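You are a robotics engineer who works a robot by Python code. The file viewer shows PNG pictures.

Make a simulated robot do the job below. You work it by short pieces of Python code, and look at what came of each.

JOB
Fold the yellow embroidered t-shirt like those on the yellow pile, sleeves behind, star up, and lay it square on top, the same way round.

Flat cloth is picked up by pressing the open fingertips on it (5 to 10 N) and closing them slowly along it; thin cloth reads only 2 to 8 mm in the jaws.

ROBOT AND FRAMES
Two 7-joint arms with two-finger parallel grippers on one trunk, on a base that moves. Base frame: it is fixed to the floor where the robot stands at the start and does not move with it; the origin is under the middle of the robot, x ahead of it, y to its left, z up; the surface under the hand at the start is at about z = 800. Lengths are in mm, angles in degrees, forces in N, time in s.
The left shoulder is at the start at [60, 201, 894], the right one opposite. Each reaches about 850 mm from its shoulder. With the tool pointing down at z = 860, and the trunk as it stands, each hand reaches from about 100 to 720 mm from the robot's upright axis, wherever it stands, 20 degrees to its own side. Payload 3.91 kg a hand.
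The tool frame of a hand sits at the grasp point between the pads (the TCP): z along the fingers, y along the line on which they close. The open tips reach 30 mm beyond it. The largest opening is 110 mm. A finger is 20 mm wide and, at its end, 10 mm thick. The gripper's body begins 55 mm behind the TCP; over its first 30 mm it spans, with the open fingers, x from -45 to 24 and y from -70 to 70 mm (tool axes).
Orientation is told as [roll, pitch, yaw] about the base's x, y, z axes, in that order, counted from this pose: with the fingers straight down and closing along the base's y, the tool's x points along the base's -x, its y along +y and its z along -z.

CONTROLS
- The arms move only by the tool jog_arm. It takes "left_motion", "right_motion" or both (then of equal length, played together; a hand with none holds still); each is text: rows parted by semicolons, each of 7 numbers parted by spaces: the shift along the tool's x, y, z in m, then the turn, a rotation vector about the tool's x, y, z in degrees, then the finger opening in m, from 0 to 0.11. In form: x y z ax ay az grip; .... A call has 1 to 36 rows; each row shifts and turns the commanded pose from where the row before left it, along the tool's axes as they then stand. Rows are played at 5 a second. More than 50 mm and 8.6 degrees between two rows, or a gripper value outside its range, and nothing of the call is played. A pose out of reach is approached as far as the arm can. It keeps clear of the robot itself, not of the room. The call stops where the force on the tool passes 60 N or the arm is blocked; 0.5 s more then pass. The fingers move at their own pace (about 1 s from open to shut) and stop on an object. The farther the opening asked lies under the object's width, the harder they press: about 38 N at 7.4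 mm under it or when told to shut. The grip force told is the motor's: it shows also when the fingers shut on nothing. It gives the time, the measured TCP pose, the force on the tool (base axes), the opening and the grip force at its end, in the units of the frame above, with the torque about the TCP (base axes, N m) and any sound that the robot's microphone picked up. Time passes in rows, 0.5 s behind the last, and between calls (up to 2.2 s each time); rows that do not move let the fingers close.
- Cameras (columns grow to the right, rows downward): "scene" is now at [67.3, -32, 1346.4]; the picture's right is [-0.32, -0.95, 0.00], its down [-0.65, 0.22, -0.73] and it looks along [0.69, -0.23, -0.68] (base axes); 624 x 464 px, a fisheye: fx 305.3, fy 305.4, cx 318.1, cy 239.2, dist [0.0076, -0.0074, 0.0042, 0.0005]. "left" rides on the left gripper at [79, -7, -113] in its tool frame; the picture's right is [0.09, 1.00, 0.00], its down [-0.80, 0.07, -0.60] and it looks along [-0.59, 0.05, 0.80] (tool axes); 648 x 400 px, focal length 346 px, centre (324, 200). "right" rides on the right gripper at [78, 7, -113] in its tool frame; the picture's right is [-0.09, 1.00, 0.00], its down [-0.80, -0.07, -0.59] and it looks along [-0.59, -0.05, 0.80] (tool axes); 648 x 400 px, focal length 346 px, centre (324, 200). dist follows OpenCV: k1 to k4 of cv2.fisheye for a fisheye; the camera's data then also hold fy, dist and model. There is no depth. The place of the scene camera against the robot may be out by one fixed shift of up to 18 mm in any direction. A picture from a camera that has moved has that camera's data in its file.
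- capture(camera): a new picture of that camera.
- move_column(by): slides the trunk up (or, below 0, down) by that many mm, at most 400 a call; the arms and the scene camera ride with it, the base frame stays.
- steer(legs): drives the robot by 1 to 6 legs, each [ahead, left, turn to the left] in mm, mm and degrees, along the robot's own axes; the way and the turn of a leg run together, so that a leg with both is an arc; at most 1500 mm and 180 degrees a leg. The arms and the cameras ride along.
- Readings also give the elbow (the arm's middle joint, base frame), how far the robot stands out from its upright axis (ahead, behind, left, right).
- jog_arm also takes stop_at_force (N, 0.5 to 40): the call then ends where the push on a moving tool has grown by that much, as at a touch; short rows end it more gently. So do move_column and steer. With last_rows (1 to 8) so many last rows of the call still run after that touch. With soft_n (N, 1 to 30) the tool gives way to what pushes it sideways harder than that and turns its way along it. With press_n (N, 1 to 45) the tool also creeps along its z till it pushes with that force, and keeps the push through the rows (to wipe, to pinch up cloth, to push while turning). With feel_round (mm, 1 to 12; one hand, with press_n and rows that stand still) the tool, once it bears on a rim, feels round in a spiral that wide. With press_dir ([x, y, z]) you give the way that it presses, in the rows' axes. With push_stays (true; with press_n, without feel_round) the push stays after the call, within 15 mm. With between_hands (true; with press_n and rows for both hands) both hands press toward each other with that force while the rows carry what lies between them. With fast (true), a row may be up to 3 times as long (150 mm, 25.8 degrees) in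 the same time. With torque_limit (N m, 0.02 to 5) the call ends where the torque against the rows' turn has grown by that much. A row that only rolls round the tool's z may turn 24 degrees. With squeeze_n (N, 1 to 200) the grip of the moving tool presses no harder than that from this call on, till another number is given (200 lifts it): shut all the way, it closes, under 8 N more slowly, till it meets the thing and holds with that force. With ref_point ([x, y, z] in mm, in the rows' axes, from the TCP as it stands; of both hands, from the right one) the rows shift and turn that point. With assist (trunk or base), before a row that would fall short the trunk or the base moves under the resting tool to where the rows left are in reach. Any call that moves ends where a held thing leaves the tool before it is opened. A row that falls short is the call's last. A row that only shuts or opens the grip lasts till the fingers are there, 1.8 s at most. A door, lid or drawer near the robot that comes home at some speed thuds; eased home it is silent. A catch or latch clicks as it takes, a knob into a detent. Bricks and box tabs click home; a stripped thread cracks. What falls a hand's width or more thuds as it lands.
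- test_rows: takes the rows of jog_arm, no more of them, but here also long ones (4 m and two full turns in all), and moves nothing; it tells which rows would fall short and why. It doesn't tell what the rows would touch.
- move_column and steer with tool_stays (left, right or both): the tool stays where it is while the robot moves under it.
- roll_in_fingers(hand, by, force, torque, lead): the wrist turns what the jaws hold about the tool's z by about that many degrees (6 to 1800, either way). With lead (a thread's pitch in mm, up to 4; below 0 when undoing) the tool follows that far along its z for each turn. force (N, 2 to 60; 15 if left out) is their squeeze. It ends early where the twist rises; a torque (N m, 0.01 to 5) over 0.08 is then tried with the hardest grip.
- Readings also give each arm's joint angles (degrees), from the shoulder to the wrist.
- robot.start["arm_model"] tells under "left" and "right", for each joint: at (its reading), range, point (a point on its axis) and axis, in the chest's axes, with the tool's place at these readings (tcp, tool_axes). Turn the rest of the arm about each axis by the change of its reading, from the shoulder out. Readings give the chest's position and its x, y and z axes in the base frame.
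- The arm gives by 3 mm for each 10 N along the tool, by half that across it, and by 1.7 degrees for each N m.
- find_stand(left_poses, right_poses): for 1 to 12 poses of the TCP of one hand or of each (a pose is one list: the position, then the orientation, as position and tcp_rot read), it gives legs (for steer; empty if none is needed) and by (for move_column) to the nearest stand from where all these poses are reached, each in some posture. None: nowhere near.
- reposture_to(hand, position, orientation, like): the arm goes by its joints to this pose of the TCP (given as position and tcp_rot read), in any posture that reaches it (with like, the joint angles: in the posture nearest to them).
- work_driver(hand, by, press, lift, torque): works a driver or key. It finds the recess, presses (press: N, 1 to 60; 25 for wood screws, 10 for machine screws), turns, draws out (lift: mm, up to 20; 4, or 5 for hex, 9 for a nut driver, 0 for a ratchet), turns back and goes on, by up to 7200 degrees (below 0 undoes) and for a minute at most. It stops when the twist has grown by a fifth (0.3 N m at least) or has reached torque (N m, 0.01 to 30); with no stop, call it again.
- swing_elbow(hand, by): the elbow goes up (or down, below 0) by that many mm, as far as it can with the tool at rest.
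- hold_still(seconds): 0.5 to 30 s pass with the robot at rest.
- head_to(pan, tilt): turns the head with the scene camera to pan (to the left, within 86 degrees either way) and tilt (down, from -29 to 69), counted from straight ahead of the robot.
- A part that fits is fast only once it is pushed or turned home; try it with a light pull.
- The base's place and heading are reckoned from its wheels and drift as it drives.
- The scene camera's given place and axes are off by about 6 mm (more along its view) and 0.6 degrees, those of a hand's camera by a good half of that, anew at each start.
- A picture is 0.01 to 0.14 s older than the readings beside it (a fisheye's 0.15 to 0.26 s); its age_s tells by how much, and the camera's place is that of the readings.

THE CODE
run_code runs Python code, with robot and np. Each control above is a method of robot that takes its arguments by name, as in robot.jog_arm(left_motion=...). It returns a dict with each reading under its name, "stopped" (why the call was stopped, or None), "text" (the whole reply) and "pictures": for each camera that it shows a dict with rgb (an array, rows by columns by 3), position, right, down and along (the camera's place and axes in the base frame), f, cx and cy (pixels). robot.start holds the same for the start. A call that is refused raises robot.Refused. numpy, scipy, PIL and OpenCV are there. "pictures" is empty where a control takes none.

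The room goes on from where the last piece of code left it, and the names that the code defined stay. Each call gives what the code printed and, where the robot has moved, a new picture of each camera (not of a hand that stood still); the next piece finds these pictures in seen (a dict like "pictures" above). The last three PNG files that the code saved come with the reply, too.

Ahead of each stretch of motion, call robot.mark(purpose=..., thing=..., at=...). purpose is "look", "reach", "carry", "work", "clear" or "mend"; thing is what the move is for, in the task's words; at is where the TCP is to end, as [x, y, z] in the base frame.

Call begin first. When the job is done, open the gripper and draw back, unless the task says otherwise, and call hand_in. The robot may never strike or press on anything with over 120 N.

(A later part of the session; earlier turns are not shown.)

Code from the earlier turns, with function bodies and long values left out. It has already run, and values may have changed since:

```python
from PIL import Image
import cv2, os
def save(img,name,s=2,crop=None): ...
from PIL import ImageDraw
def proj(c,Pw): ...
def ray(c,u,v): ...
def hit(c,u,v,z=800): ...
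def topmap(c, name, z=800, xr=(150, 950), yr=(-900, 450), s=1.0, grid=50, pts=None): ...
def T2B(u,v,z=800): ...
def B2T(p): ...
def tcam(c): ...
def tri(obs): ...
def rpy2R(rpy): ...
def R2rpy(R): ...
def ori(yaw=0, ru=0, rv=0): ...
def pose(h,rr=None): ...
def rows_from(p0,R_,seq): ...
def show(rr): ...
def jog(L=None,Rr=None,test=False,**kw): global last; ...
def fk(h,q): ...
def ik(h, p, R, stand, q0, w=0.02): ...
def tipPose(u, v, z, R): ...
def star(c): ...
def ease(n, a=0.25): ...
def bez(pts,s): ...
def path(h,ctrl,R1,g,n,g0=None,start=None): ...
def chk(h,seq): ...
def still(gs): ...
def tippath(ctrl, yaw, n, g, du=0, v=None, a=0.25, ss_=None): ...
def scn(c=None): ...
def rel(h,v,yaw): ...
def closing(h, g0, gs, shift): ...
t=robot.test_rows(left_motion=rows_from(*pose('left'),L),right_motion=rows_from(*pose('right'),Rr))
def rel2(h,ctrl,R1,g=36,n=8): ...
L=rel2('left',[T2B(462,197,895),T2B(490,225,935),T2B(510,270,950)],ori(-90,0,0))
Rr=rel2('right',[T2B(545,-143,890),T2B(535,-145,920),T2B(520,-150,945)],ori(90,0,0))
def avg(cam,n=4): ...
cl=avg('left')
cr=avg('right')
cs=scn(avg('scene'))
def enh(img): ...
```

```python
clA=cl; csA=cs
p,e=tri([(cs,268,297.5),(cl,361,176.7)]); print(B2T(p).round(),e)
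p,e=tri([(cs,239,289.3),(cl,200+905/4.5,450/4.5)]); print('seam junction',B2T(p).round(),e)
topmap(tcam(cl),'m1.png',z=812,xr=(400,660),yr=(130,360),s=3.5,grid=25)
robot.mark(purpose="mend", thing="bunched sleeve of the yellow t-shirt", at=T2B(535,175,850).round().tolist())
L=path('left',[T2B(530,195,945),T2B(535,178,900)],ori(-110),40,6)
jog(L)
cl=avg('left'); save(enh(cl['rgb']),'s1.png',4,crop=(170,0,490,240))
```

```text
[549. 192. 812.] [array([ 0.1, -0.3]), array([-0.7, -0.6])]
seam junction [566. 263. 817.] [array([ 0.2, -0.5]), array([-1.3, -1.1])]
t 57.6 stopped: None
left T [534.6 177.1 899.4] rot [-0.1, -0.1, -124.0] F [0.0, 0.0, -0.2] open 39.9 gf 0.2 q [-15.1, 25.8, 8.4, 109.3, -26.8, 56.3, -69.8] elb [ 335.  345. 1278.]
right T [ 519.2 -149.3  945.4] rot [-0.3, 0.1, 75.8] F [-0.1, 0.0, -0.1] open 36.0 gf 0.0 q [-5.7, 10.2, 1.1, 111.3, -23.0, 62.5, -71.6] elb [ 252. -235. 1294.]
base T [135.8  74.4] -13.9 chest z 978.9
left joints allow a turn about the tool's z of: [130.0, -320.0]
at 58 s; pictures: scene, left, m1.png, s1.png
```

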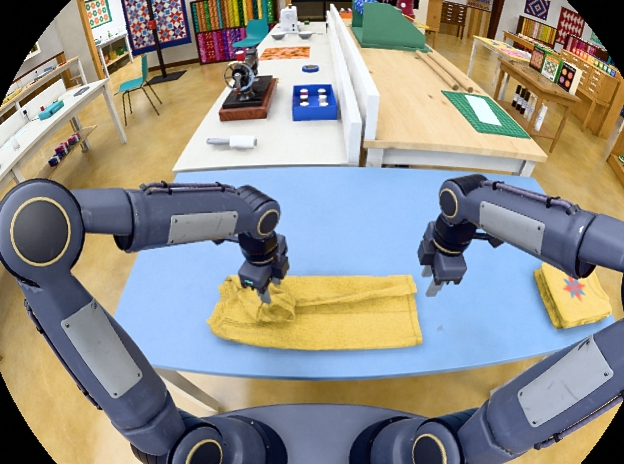

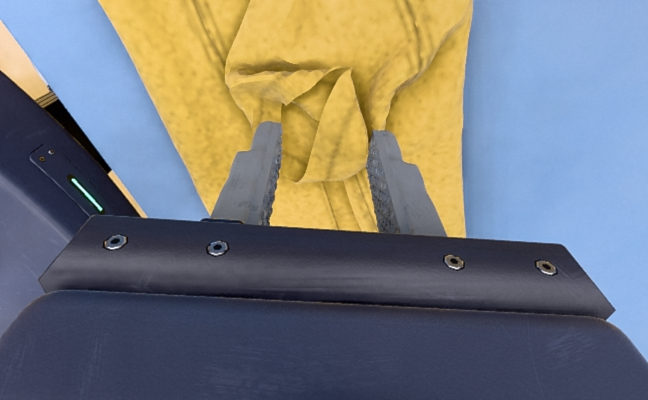

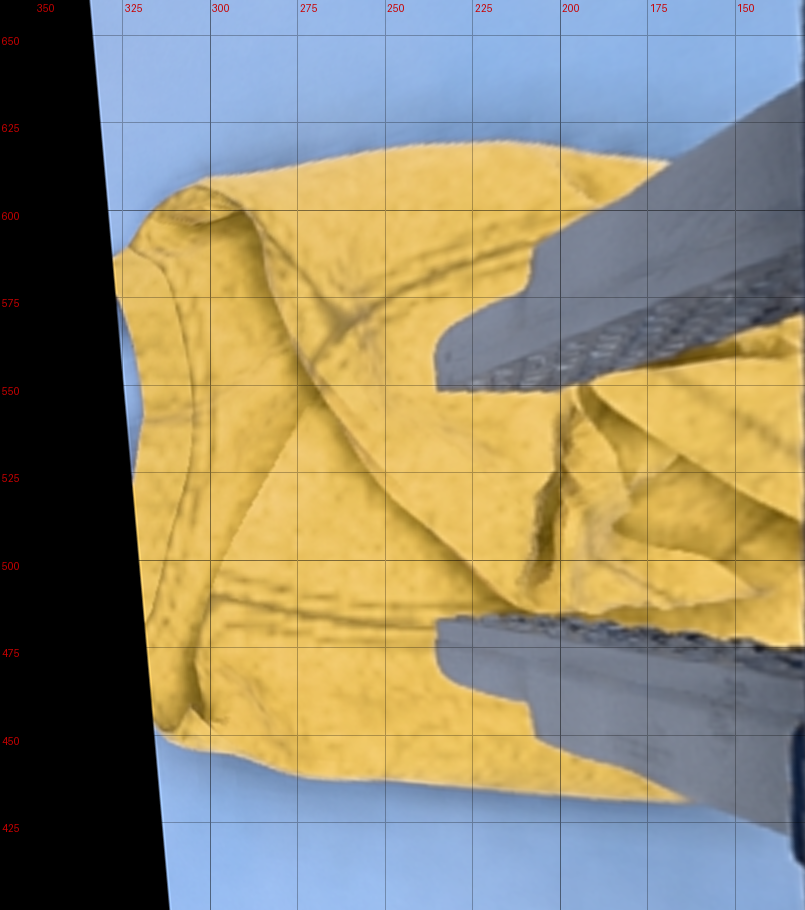

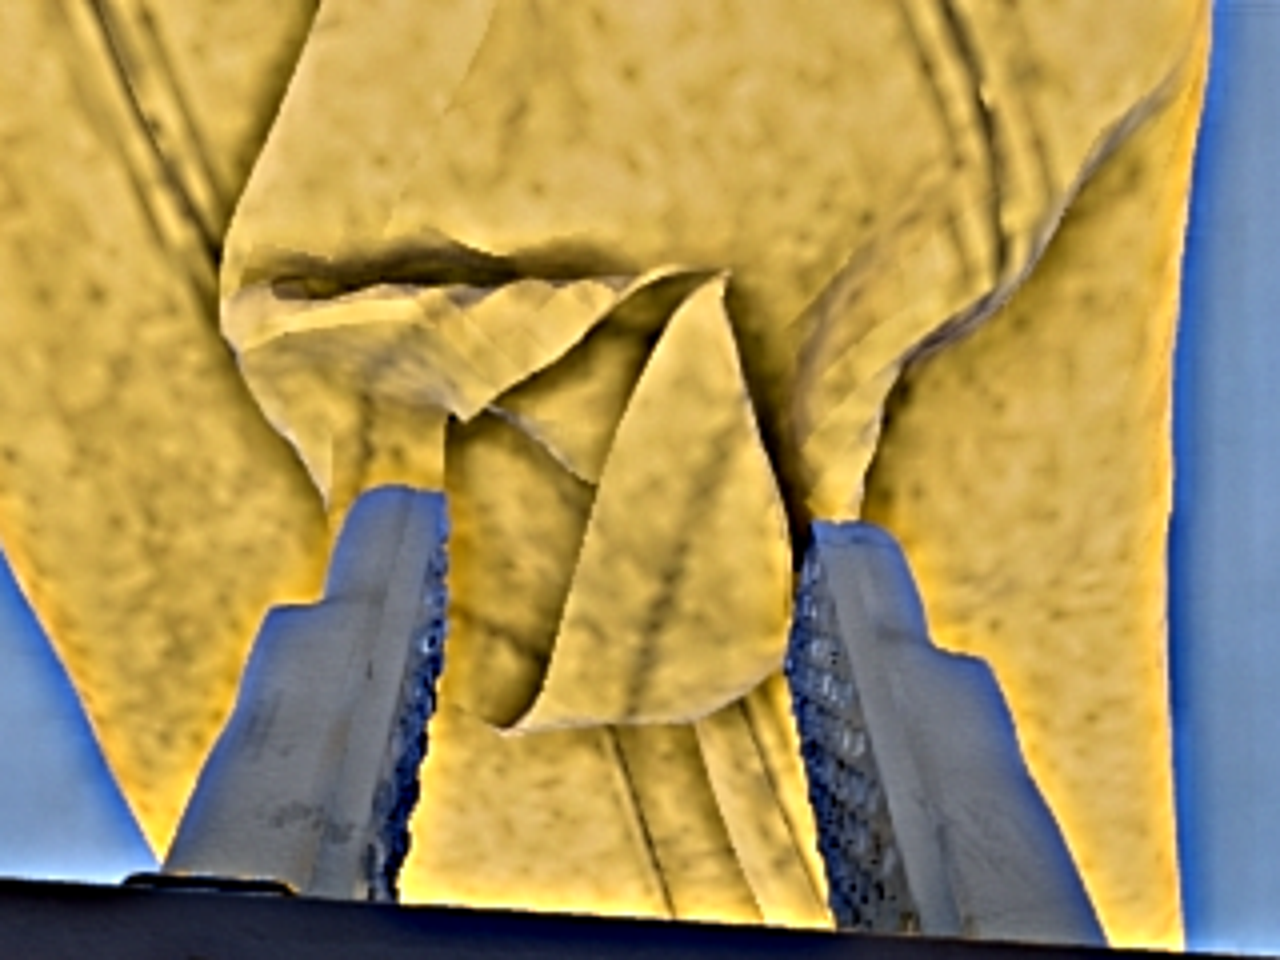

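```python
clB=cl; csB=scn(avg('scene'))
def B_(x,y): return (clB,170+x/4,y/4)
def A_(x,y): return (clA,200+x/4.5,y/4.5)
def S_(x,y): return (csA,200+x/10,260+y/10)
for nm,o in (('apex',[A_(725,795),B_(727,272)]),('apex3',[A_(725,795),B_(727,272),S_(680,375)]),('notch',[A_(545,835),B_(465,420)]),
             ('lip end',[B_(510,735),S_(945,580)]),('far corner',[B_(785,660),S_(875,325)]),('near corner',[A_(398,690),B_(222,290)])):
    p,e=tri(o); print(nm,B2T(p).round(),e)
def mark_on(c,pts,name,s,crop):
    im=Image.fromarray(enh(c['rgb'])).crop(crop); im=im.resize((int(im.width*s),int(im.height*s)),Image.BICUBIC); d=ImageDraw.Draw(im)
    for i,p in enumerate(pts):
        q=(proj(c,T2B(*p))-crop[:2]+0.5)*s; d.ellipse([q[0]-4,q[1]-4,q[0]+4,q[1]+4],outline=(255,0,0)); d.text((q[0]+6,q[1]),str(i),fill=(255,0,0))
    im.save(name)
save(enh(csB['rgb']),'s3.png',10,crop=(200,260,320,355))
```

```text
apex [552. 192. 811.] [array([ 3.3, -1.5]), array([-4.,  4.])]
apex3 [552. 192. 808.] [array([ 2.3, -2.6]), array([-5. ,  3.8]), array([ 0.4, -0.6])]
notch [515. 188. 825.] [array([-0.1,  0.1]), array([ 0.1, -0.2])]
lip end [499. 126. 807.] [array([-2.6, -1.9]), array([ 0.7, -0.7])]
far corner [551. 144. 833.] [array([-1.8, -1.2]), array([ 0.3, -0.4])]
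near corner [487. 211. 817.] [array([-0.1,  0.1]), array([ 0.1, -0.1])]
at 58 s; pictures: s3.png
```

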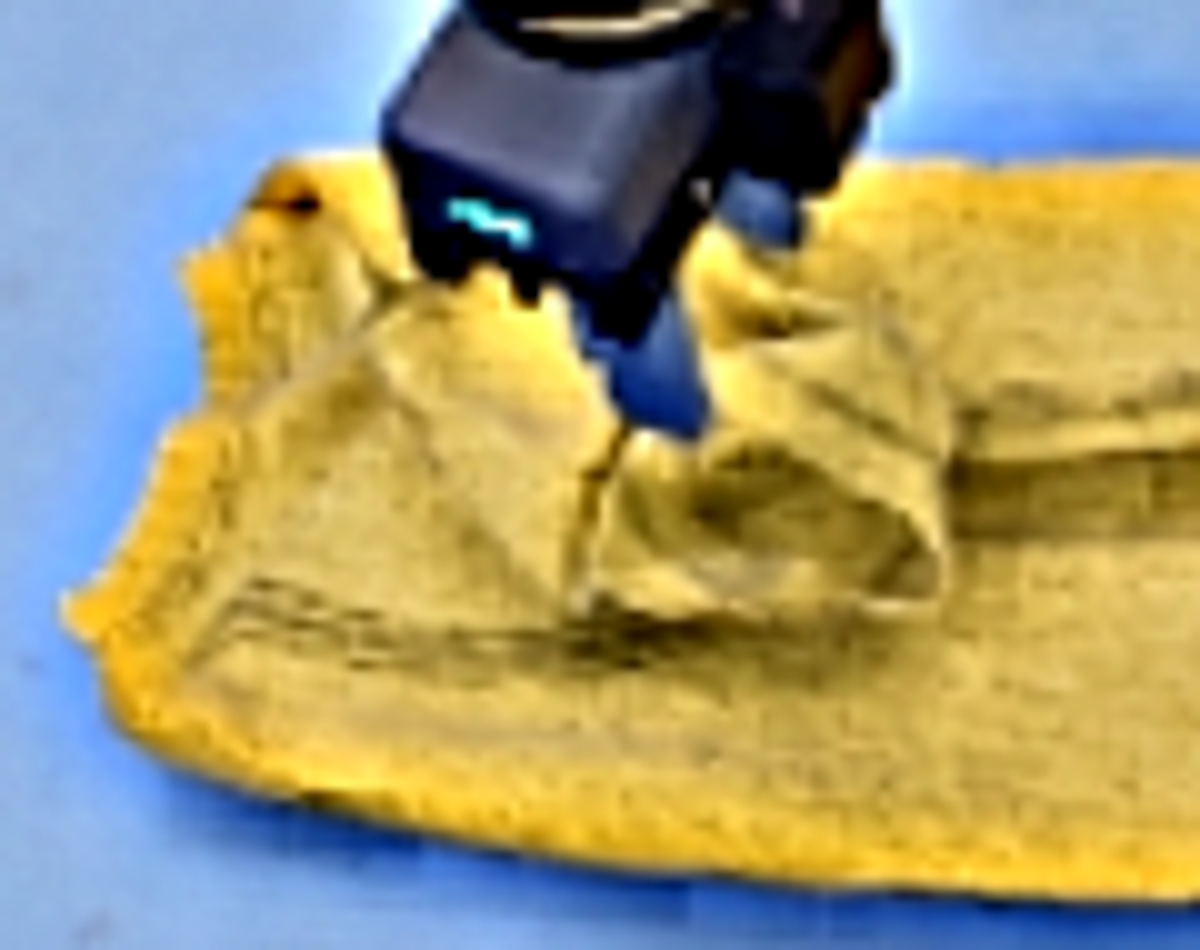

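```python
L=path('left',[T2B(538,175,846)],ori(-112),40,5)
jog(L,stop_at_force=3)
last=robot.jog_arm(left_motion=still([33,26,19,12,6,0,0])); show(last)
cl=avg('left',2); save(enh(cl['rgb']),'s1.png',4,crop=(170,0,490,240))
cs=scn(avg('scene',2)); save(enh(cs['rgb']),'s3.png',10,crop=(200,260,320,355))
```

```text
t 60.1 stopped: None
left T [538.1 175.  846.3] rot [0.0, 0.0, -126.5] F [-0.4, -0.2, 0.6] open 40.2 gf 0.0 q [-14.0, 32.4, 6.6, 111.6, -31.1, 47.6, -69.1] elb [ 368.  332. 1262.]
right T [ 519.4 -149.3  945.3] rot [-0.3, 0.1, 75.8] F [-0.1, 0.0, -0.2] open 36.0 gf 0.1 q [-5.7, 10.2, 1.1, 111.3, -23.0, 62.5, -71.6] elb [ 252. -235. 1294.]
base T [135.8  74.4] -13.9 chest z 978.9
left joints allow a turn about the tool's z of: [120.0, -320.0]
t 63.0 stopped: None
left T [538.6 175.2 846.4] rot [0.1, 0.2, -126.5] F [-0.2, -0.1, 0.0] open 2.8 gf 38.7 q [-14.1, 32.4, 6.5, 111.6, -31.2, 47.6, -69.0] elb [ 368.  332. 1262.]
right T [ 519.4 -149.3  945.3] rot [-0.3, 0.1, 75.8] F [0.0, 0.1, 0.0] open 36.0 gf 0.0 q [-5.7, 10.2, 1.1, 111.3, -23.0, 62.5, -71.7] elb [ 252. -235. 1294.]
base T [135.8  74.4] -13.9 chest z 978.9
left joints allow a turn about the tool's z of: [120.0, -320.0]
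at 63 s; pictures: scene, left, s1.png, s3.png
```

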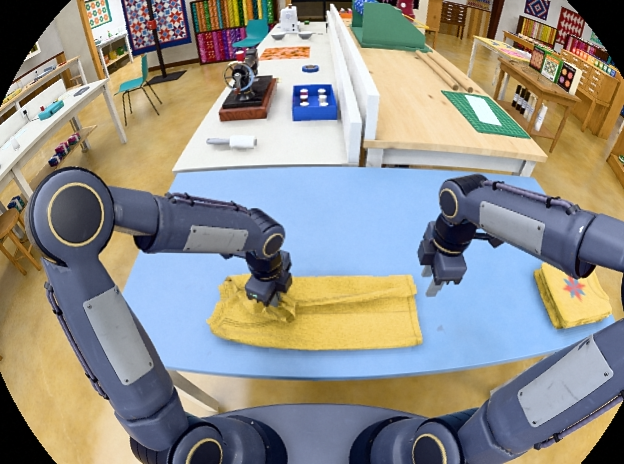

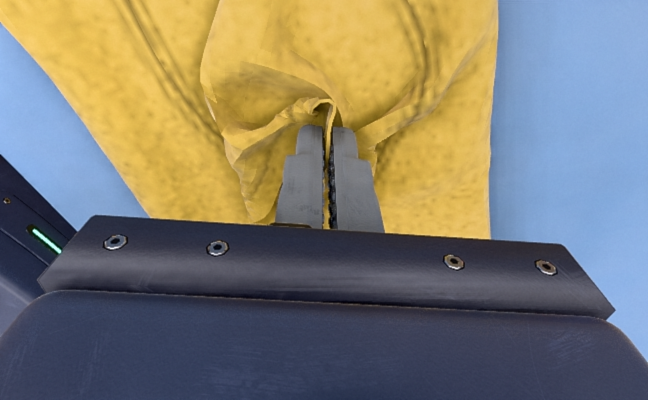

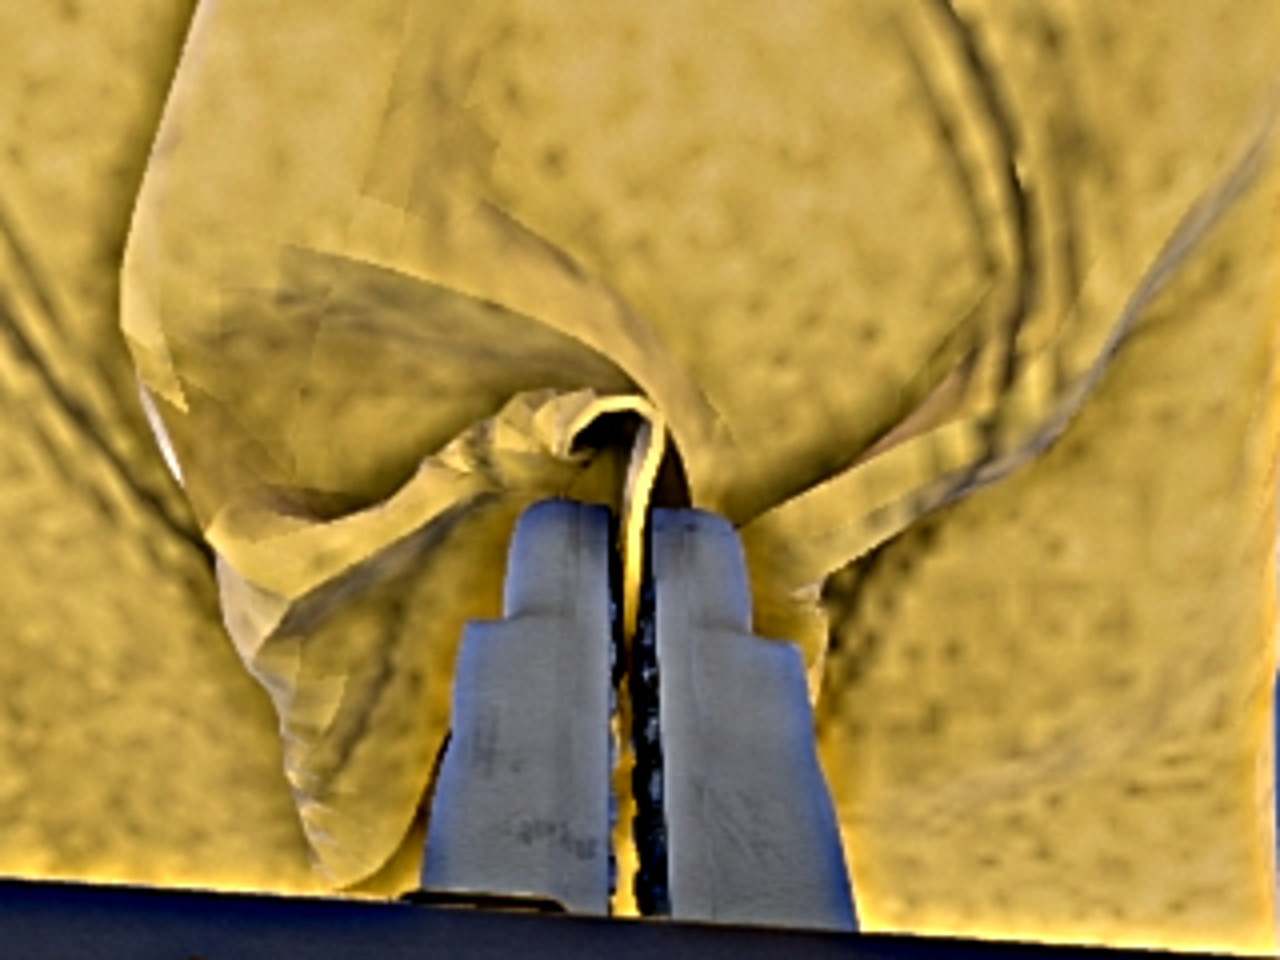

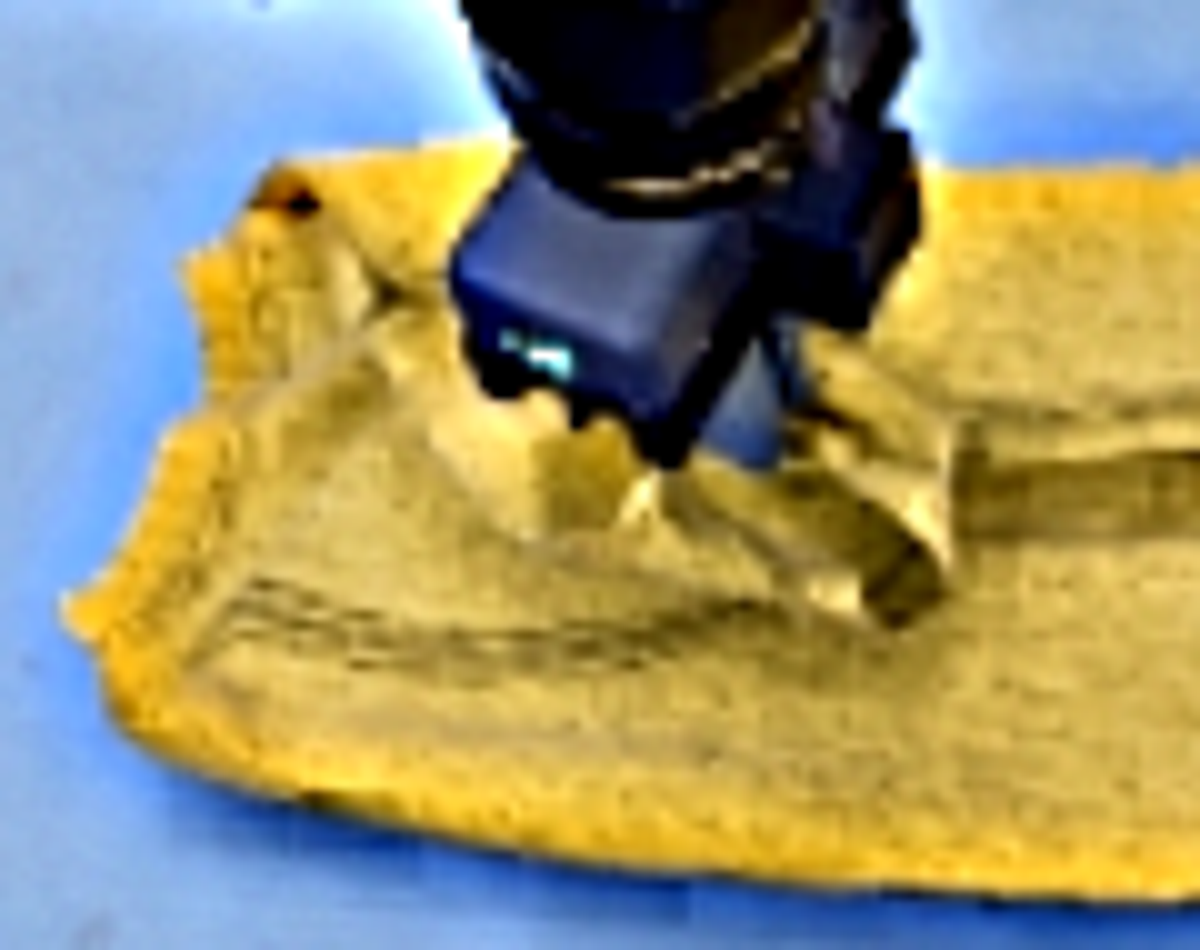

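```python
R1=ori(-104,0,-20)
L=path('left',[T2B(530,177,878),T2B(485,182,880),tipPose(476,183,830,R1)],R1,0,9)
jog(L)
cl=avg('left',2); save(enh(cl['rgb']),'s1.png',3.5,crop=(170,0,550,240))
cs=scn(avg('scene',2)); save(enh(cs['rgb']),'s3.png',6,crop=(200,250,430,365))
```

```text
t 65.3 stopped: None
left T [465.5 182.5 858.4] rot [19.4, 4.6, -117.4] F [0.1, 0.1, 0.1] open 2.8 gf 38.0 q [-32.9, 18.1, -4.3, 138.0, -61.4, 28.9, -22.7] elb [ 280.  333. 1300.]
right T [ 519.4 -149.3  945.3] rot [-0.3, 0.1, 75.8] F [-0.1, 0.0, -0.2] open 36.0 gf 0.0 q [-5.7, 10.3, 1.1, 111.3, -23.0, 62.5, -71.7] elb [ 253. -235. 1294.]
base T [135.8  74.4] -13.9 chest z 978.9
left joints allow a turn about the tool's z of: [150.0, -300.0]
at 65 s; pictures: scene, left, s1.png, s3.png
```

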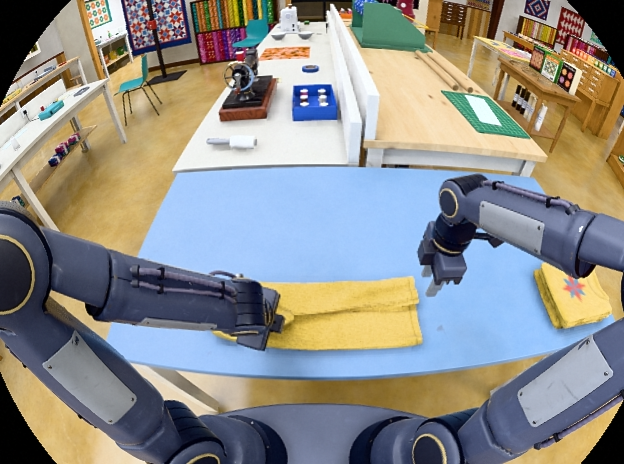

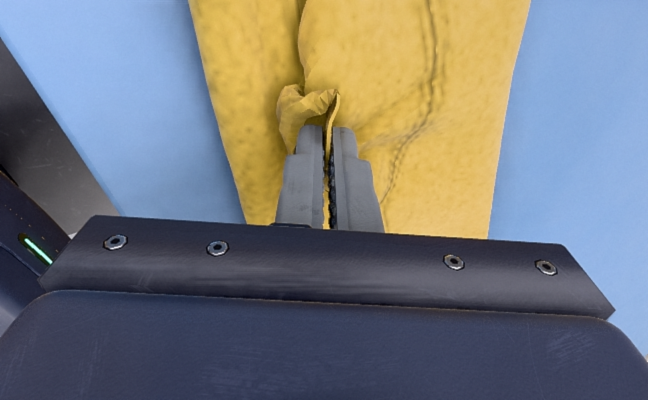

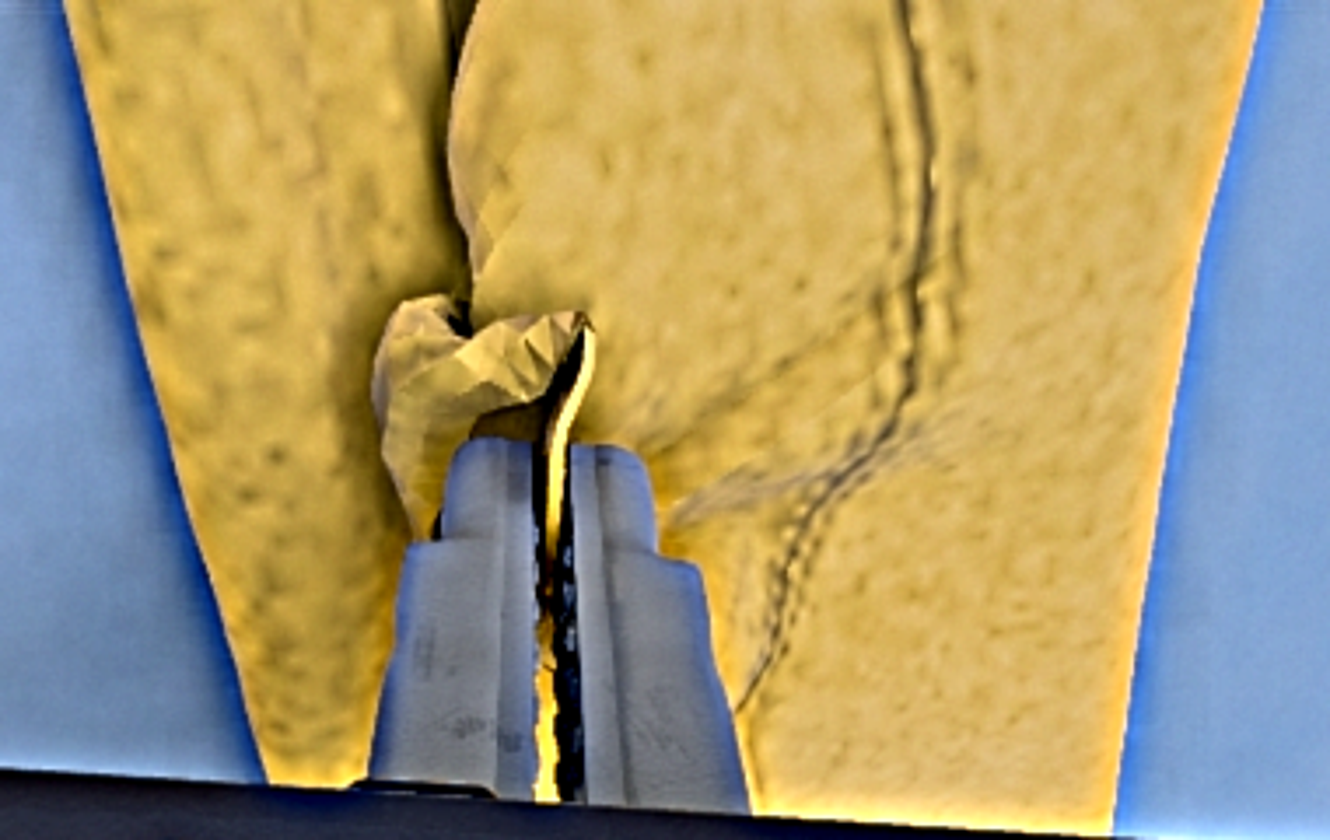

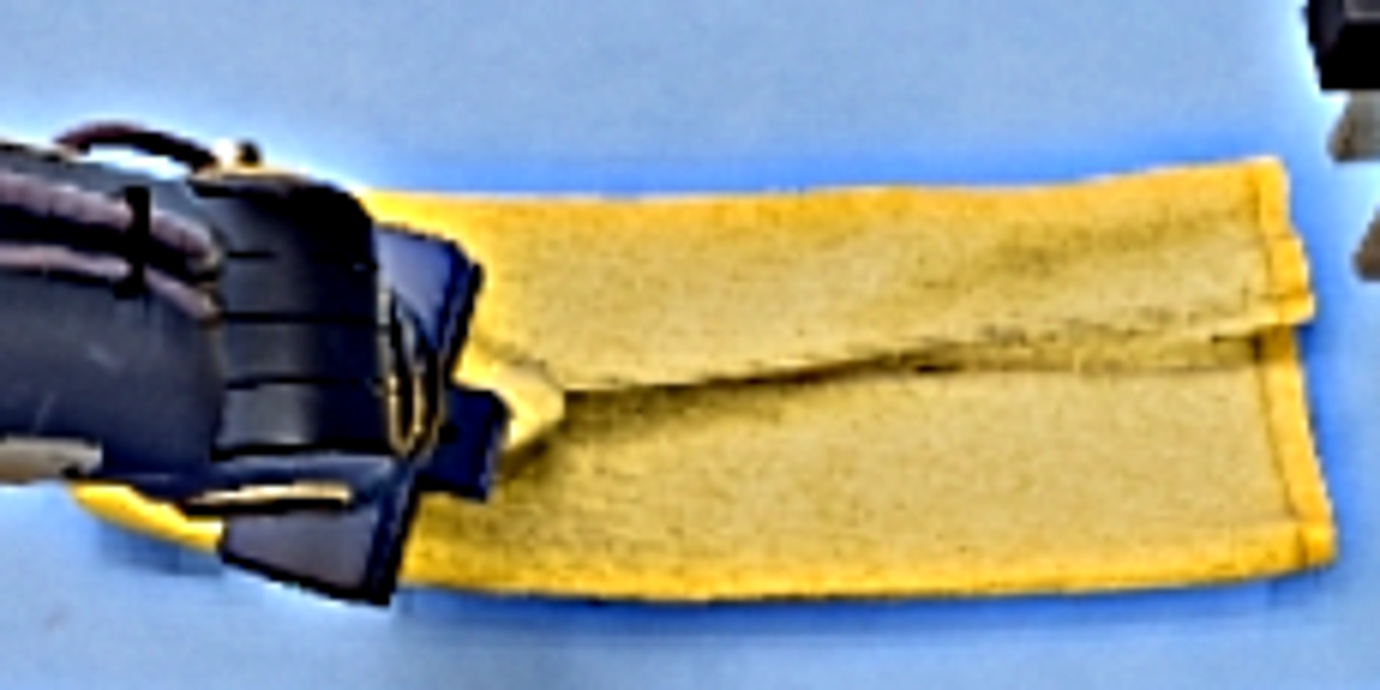

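```python
topmap(tcam(cs),'m0.png',z=808,xr=(330,750),yr=(-300,450),s=1.8,grid=25)
topmap(tcam(cl),'m1.png',z=808,xr=(400,660),yr=(60,300),s=3.5,grid=25)
```

```text
at 65 s; pictures: m0.png, m1.png
```

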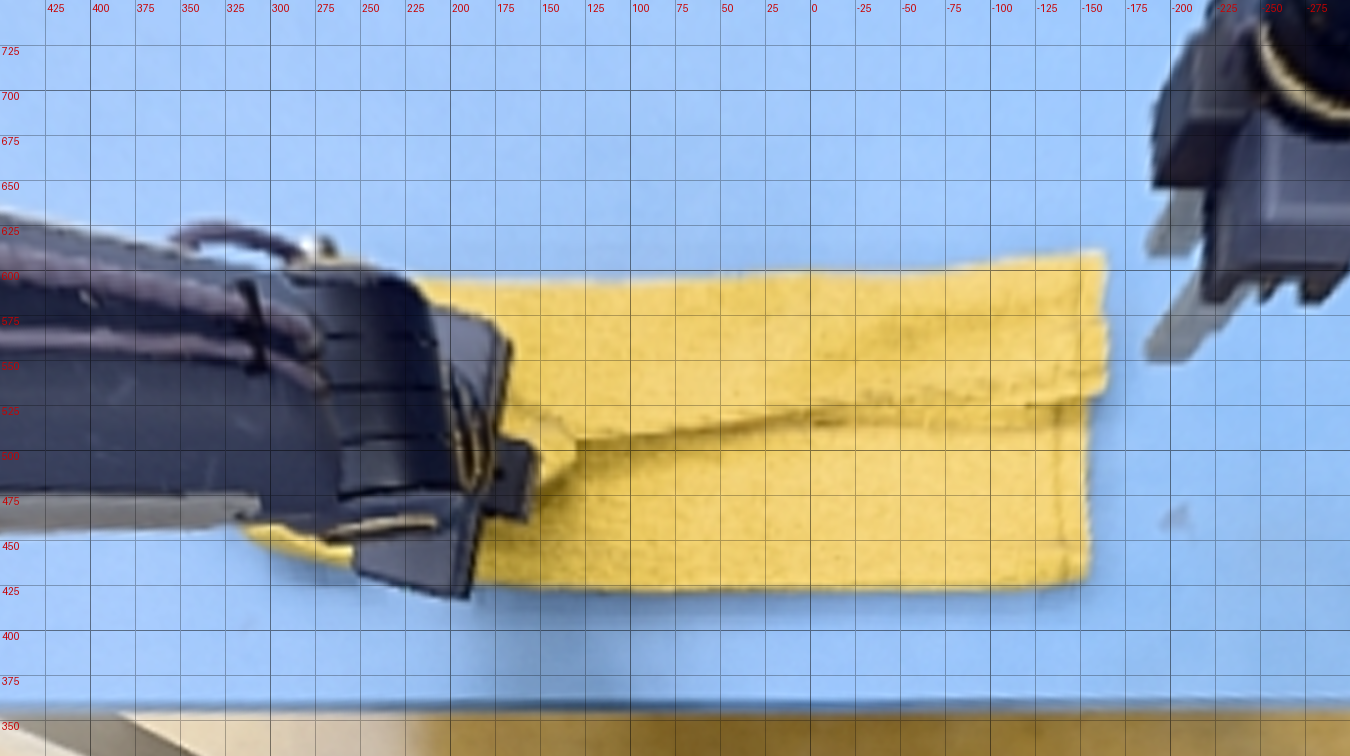

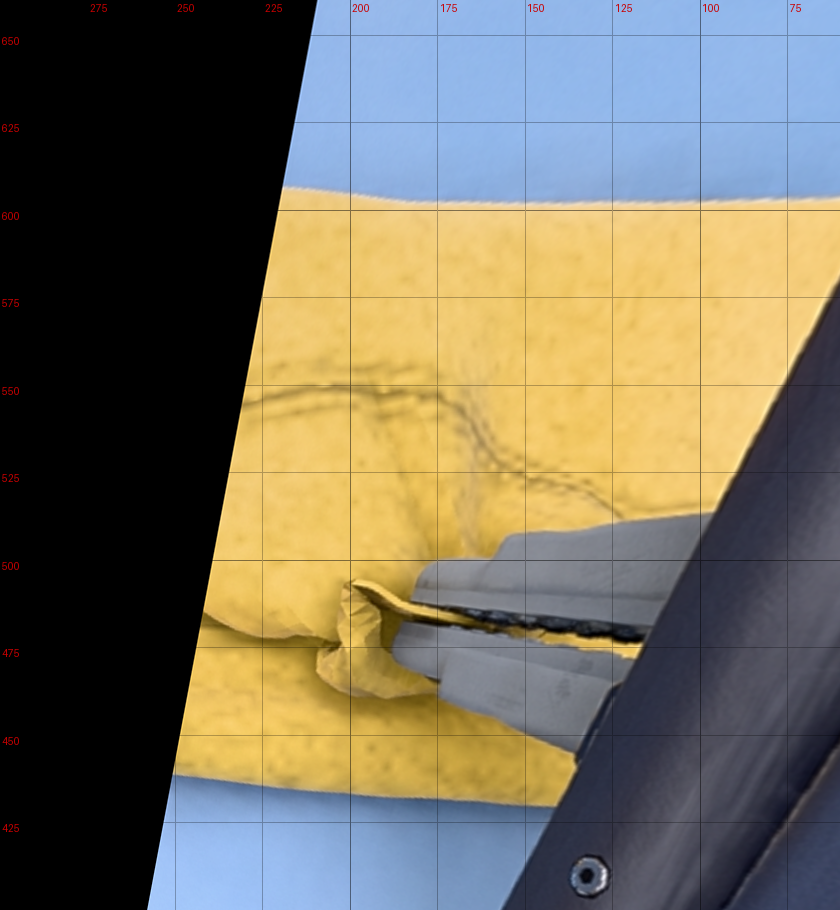

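```python
R2=ori(-102,0,-12); R3=ori(-102,0,-30)
L=path('left',[tipPose(520,184,870,R2),tipPose(578,184,888,R2)],R2,0,8)
jog(L)
cl=avg('left',2); cs=scn(avg('scene',2))
topmap(tcam(cs),'m0.png',z=808,xr=(330,750),yr=(-300,450),s=1.8,grid=25)
topmap(tcam(cl),'m1.png',z=808,xr=(400,680),yr=(60,300),s=3.2,grid=25)
```

```text
t 67.1 stopped: None
left T [571.8 185.  917.7] rot [11.9, 2.4, -116.0] F [-0.3, 0.1, -0.3] open 2.8 gf 37.8 q [-18.9, 22.8, 3.3, 109.9, -33.3, 48.0, -59.6] elb [ 316.  343. 1286.]
right T [ 519.4 -149.3  945.3] rot [-0.3, 0.1, 75.8] F [0.0, -0.1, 0.1] open 36.0 gf 0.1 q [-5.7, 10.2, 1.1, 111.3, -23.0, 62.5, -71.6] elb [ 252. -235. 1294.]
base T [135.8  74.4] -13.9 chest z 978.9
left joints allow a turn about the tool's z of: [120.0, -310.0]
at 67 s; pictures: scene, left, m0.png, m1.png
```

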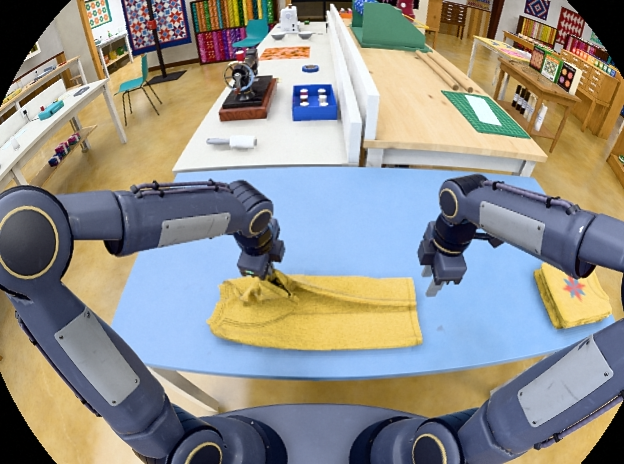

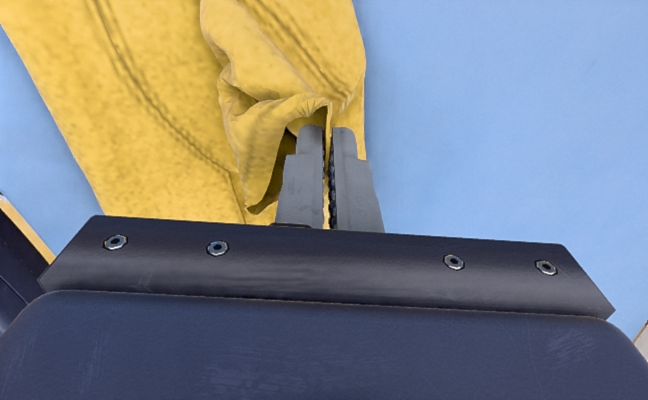

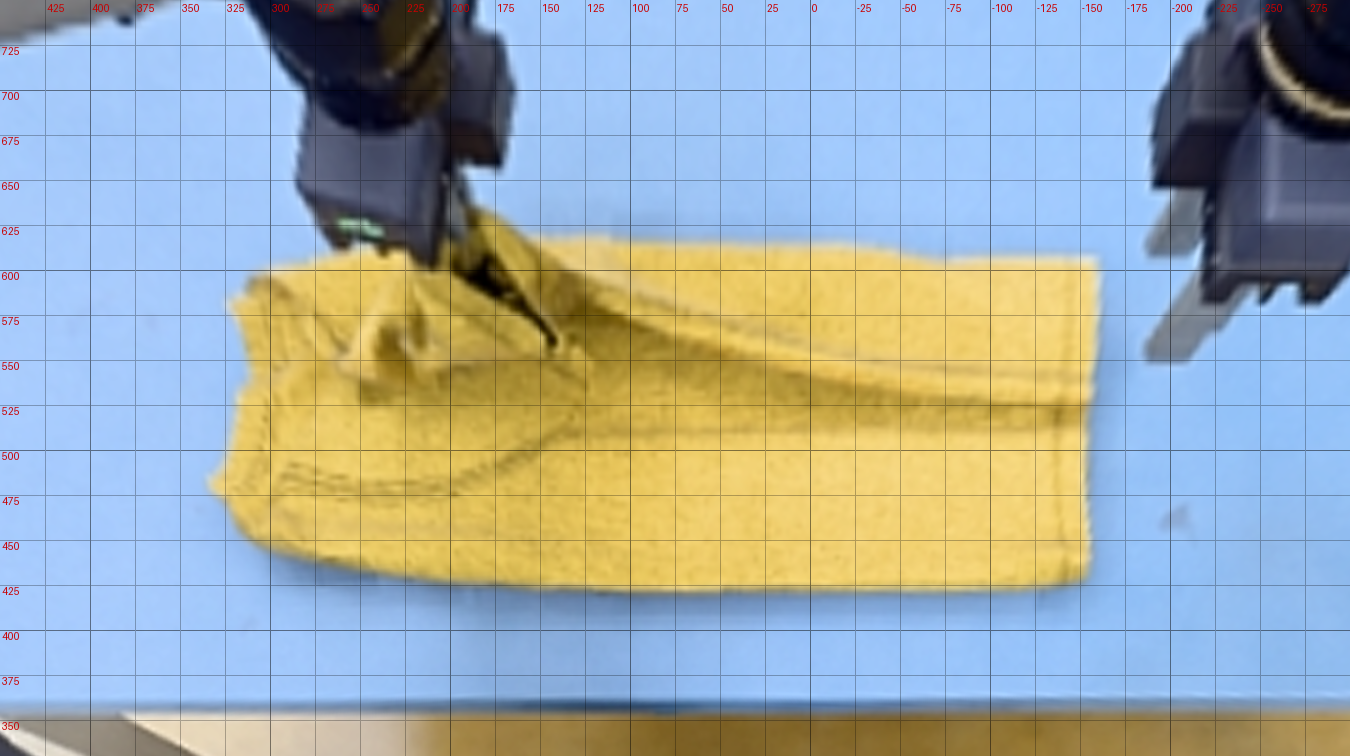

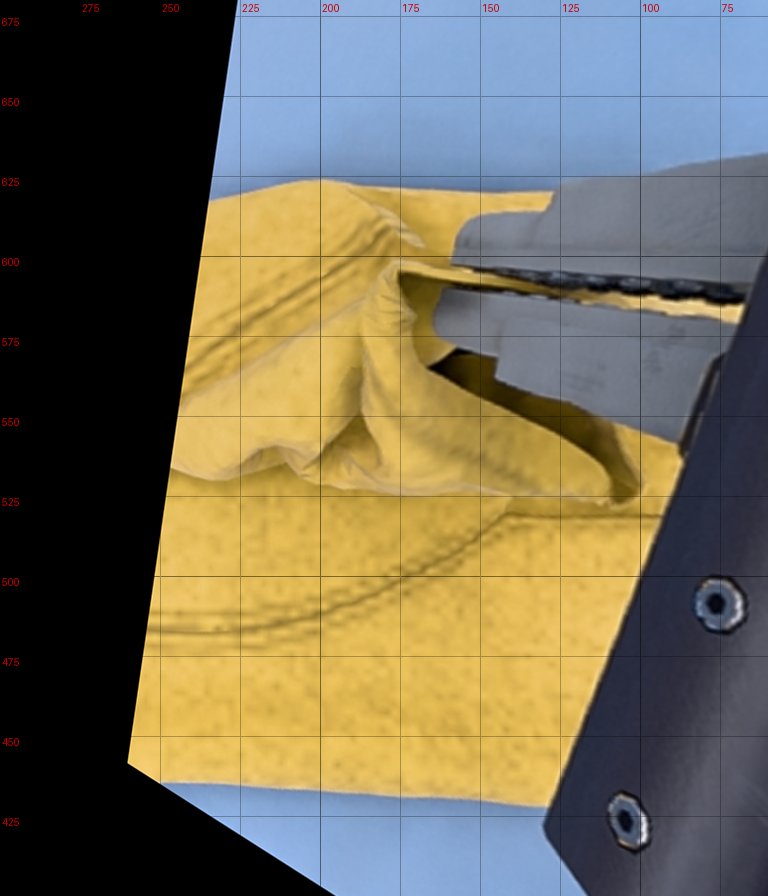

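```python
R3=ori(-102,0,-34)
L=path('left',[tipPose(535,186,872,R3),tipPose(517,186,828,R3)],R3,0,8)
t=robot.test_rows(left_motion=rows_from(*pose('left'),L)); print(t['text'])
jog(L)
cl=avg('left',2); cs=scn(avg('scene',2))
topmap(tcam(cs),'m0.png',z=808,xr=(330,750),yr=(-300,450),s=1.8,grid=25)
topmap(tcam(cl),'m1.png',z=808,xr=(400,680),yr=(60,300),s=3.2,grid=25)
```

```text
every row is in reach
t 69.4 stopped: None
left T [499.7 186.  851.7] rot [33.3, 6.5, -114.2] F [-0.3, 0.0, -0.1] open 2.8 gf 37.9 q [-39.5, 23.7, -13.6, 141.4, -107.5, 26.7, 23.9] elb [ 297.  301. 1299.]
right T [ 519.4 -149.3  945.3] rot [-0.3, 0.1, 75.8] F [-0.1, 0.0, 0.0] open 36.0 gf 0.1 q [-5.7, 10.3, 1.1, 111.3, -23.0, 62.5, -71.7] elb [ 253. -235. 1294.]
base T [135.8  74.4] -13.9 chest z 978.8
left joints allow a turn about the tool's z of: [260.0, -150.0]
at 69 s; pictures: scene, left, m0.png, m1.png
```

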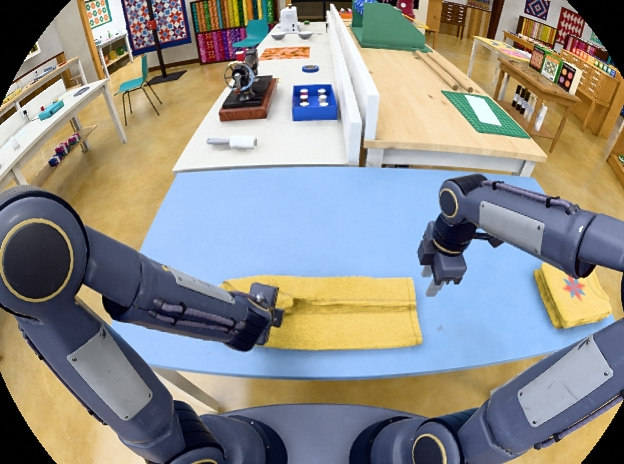

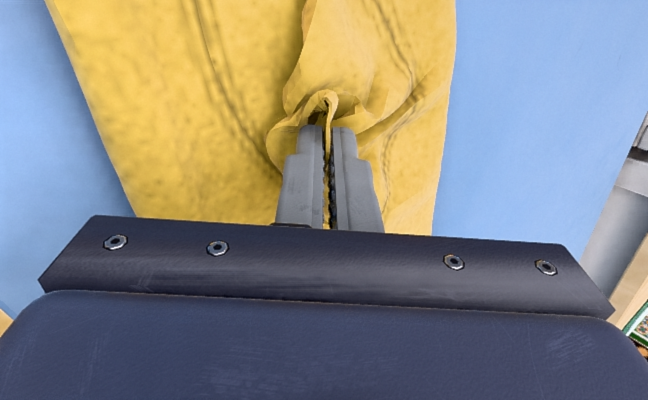

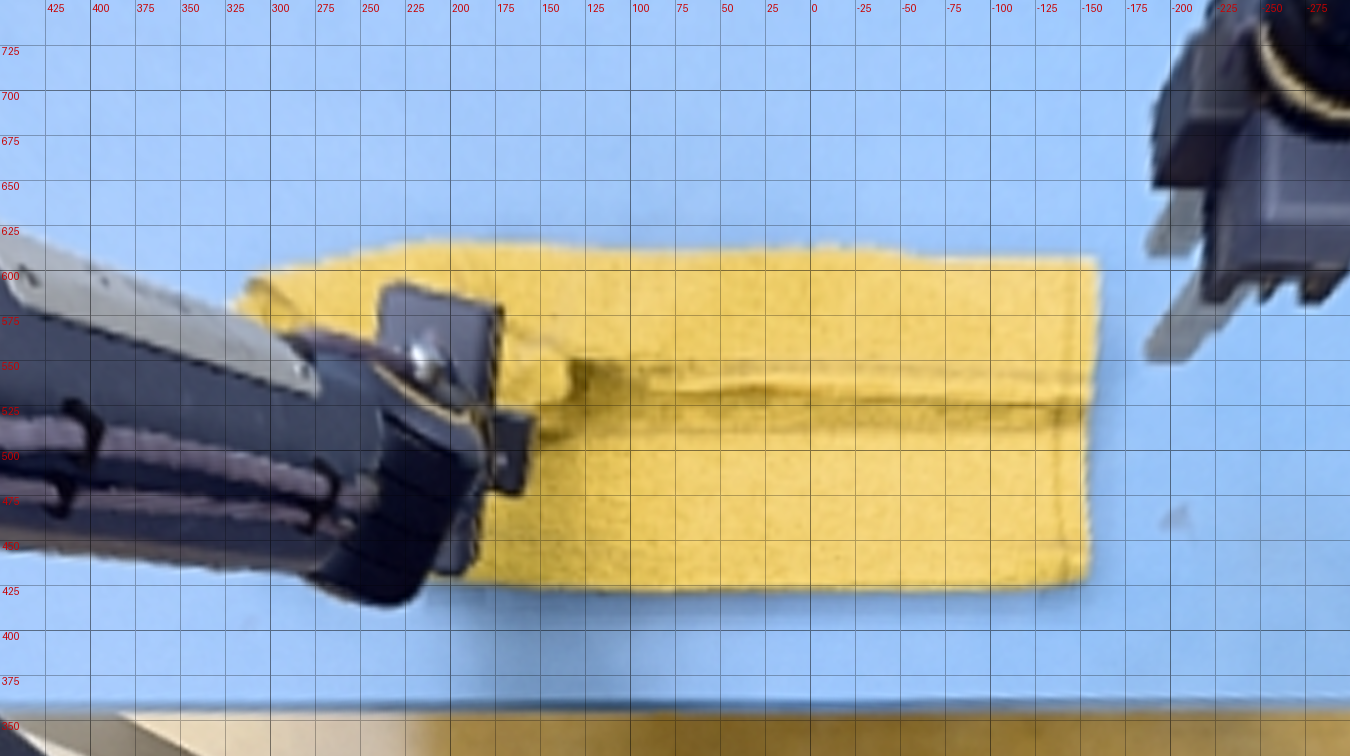

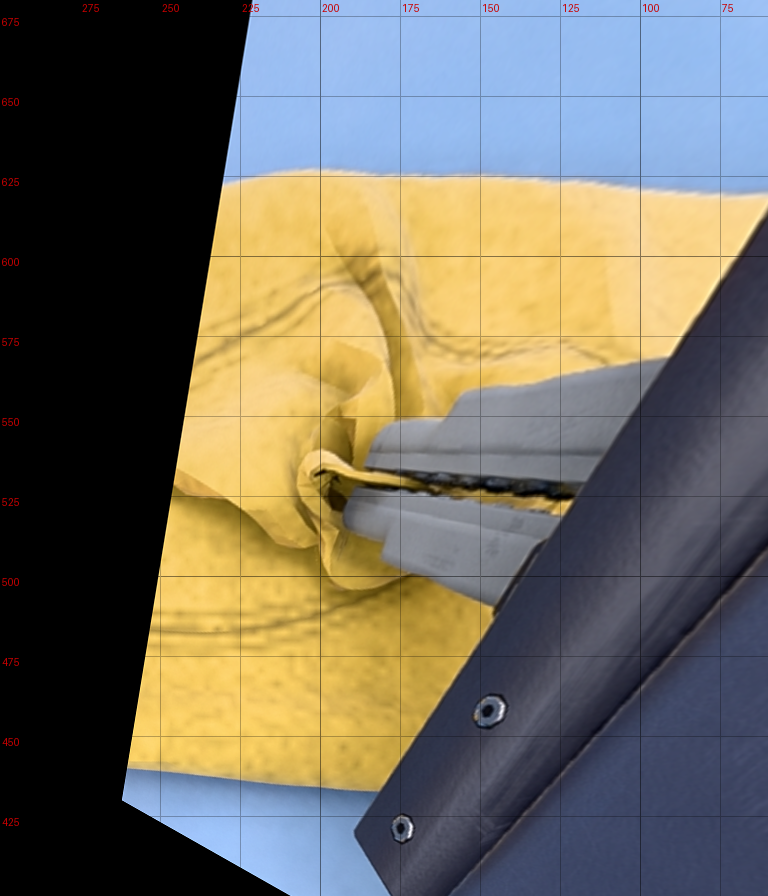

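```python
robot.mark(purpose="clear", thing="sleeve of the yellow t-shirt", at=T2B(510,270,945).round().tolist())
p,R=pose('left'); R4=ori(-102,0,-16)
L=[(p,R,16),(p,R,26),(p,R,26)]
a=path('left',[tipPose(476,186,824,R4)],R4,26,5)
b=path('left',[T2B(462,190,900),T2B(490,240,935),T2B(510,275,945)],ori(-110),36,7,start=a[-1][:2])
L+=a+b; print(chk('left',L))
jog(L)
cl=avg('left'); cs=scn(avg('scene'))
topmap(tcam(cs),'m0.png',z=808,xr=(330,750),yr=(-300,450),s=1.8,grid=50)
save(enh(cl['rgb']),'s1.png',3.5,crop=(170,0,550,240)); save(enh(cs['rgb']),'s3.png',10,crop=(200,260,320,355))
```

```text
(np.float64(25.1), 4.4)
t 73.4 stopped: None
left T [509.7 274.6 946.5] rot [0.1, 0.3, -124.1] F [-0.7, -0.2, -0.5] open 35.7 gf 0.0 q [-13.4, 10.3, -2.5, 112.9, -22.2, 62.3, -87.8] elb [ 251.  377. 1296.]
right T [ 519.1 -149.   945.5] rot [-0.3, 0.1, 75.8] F [-0.1, 0.0, 0.1] open 36.0 gf 0.1 q [-5.7, 10.3, 1.1, 111.3, -23.0, 62.5, -71.7] elb [ 252. -235. 1294.]
base T [135.8  74.4] -13.9 chest z 978.8
left joints allow a turn about the tool's z of: [90.0, -270.0]
at 73 s; pictures: scene, left, m0.png, s1.png, s3.png
```

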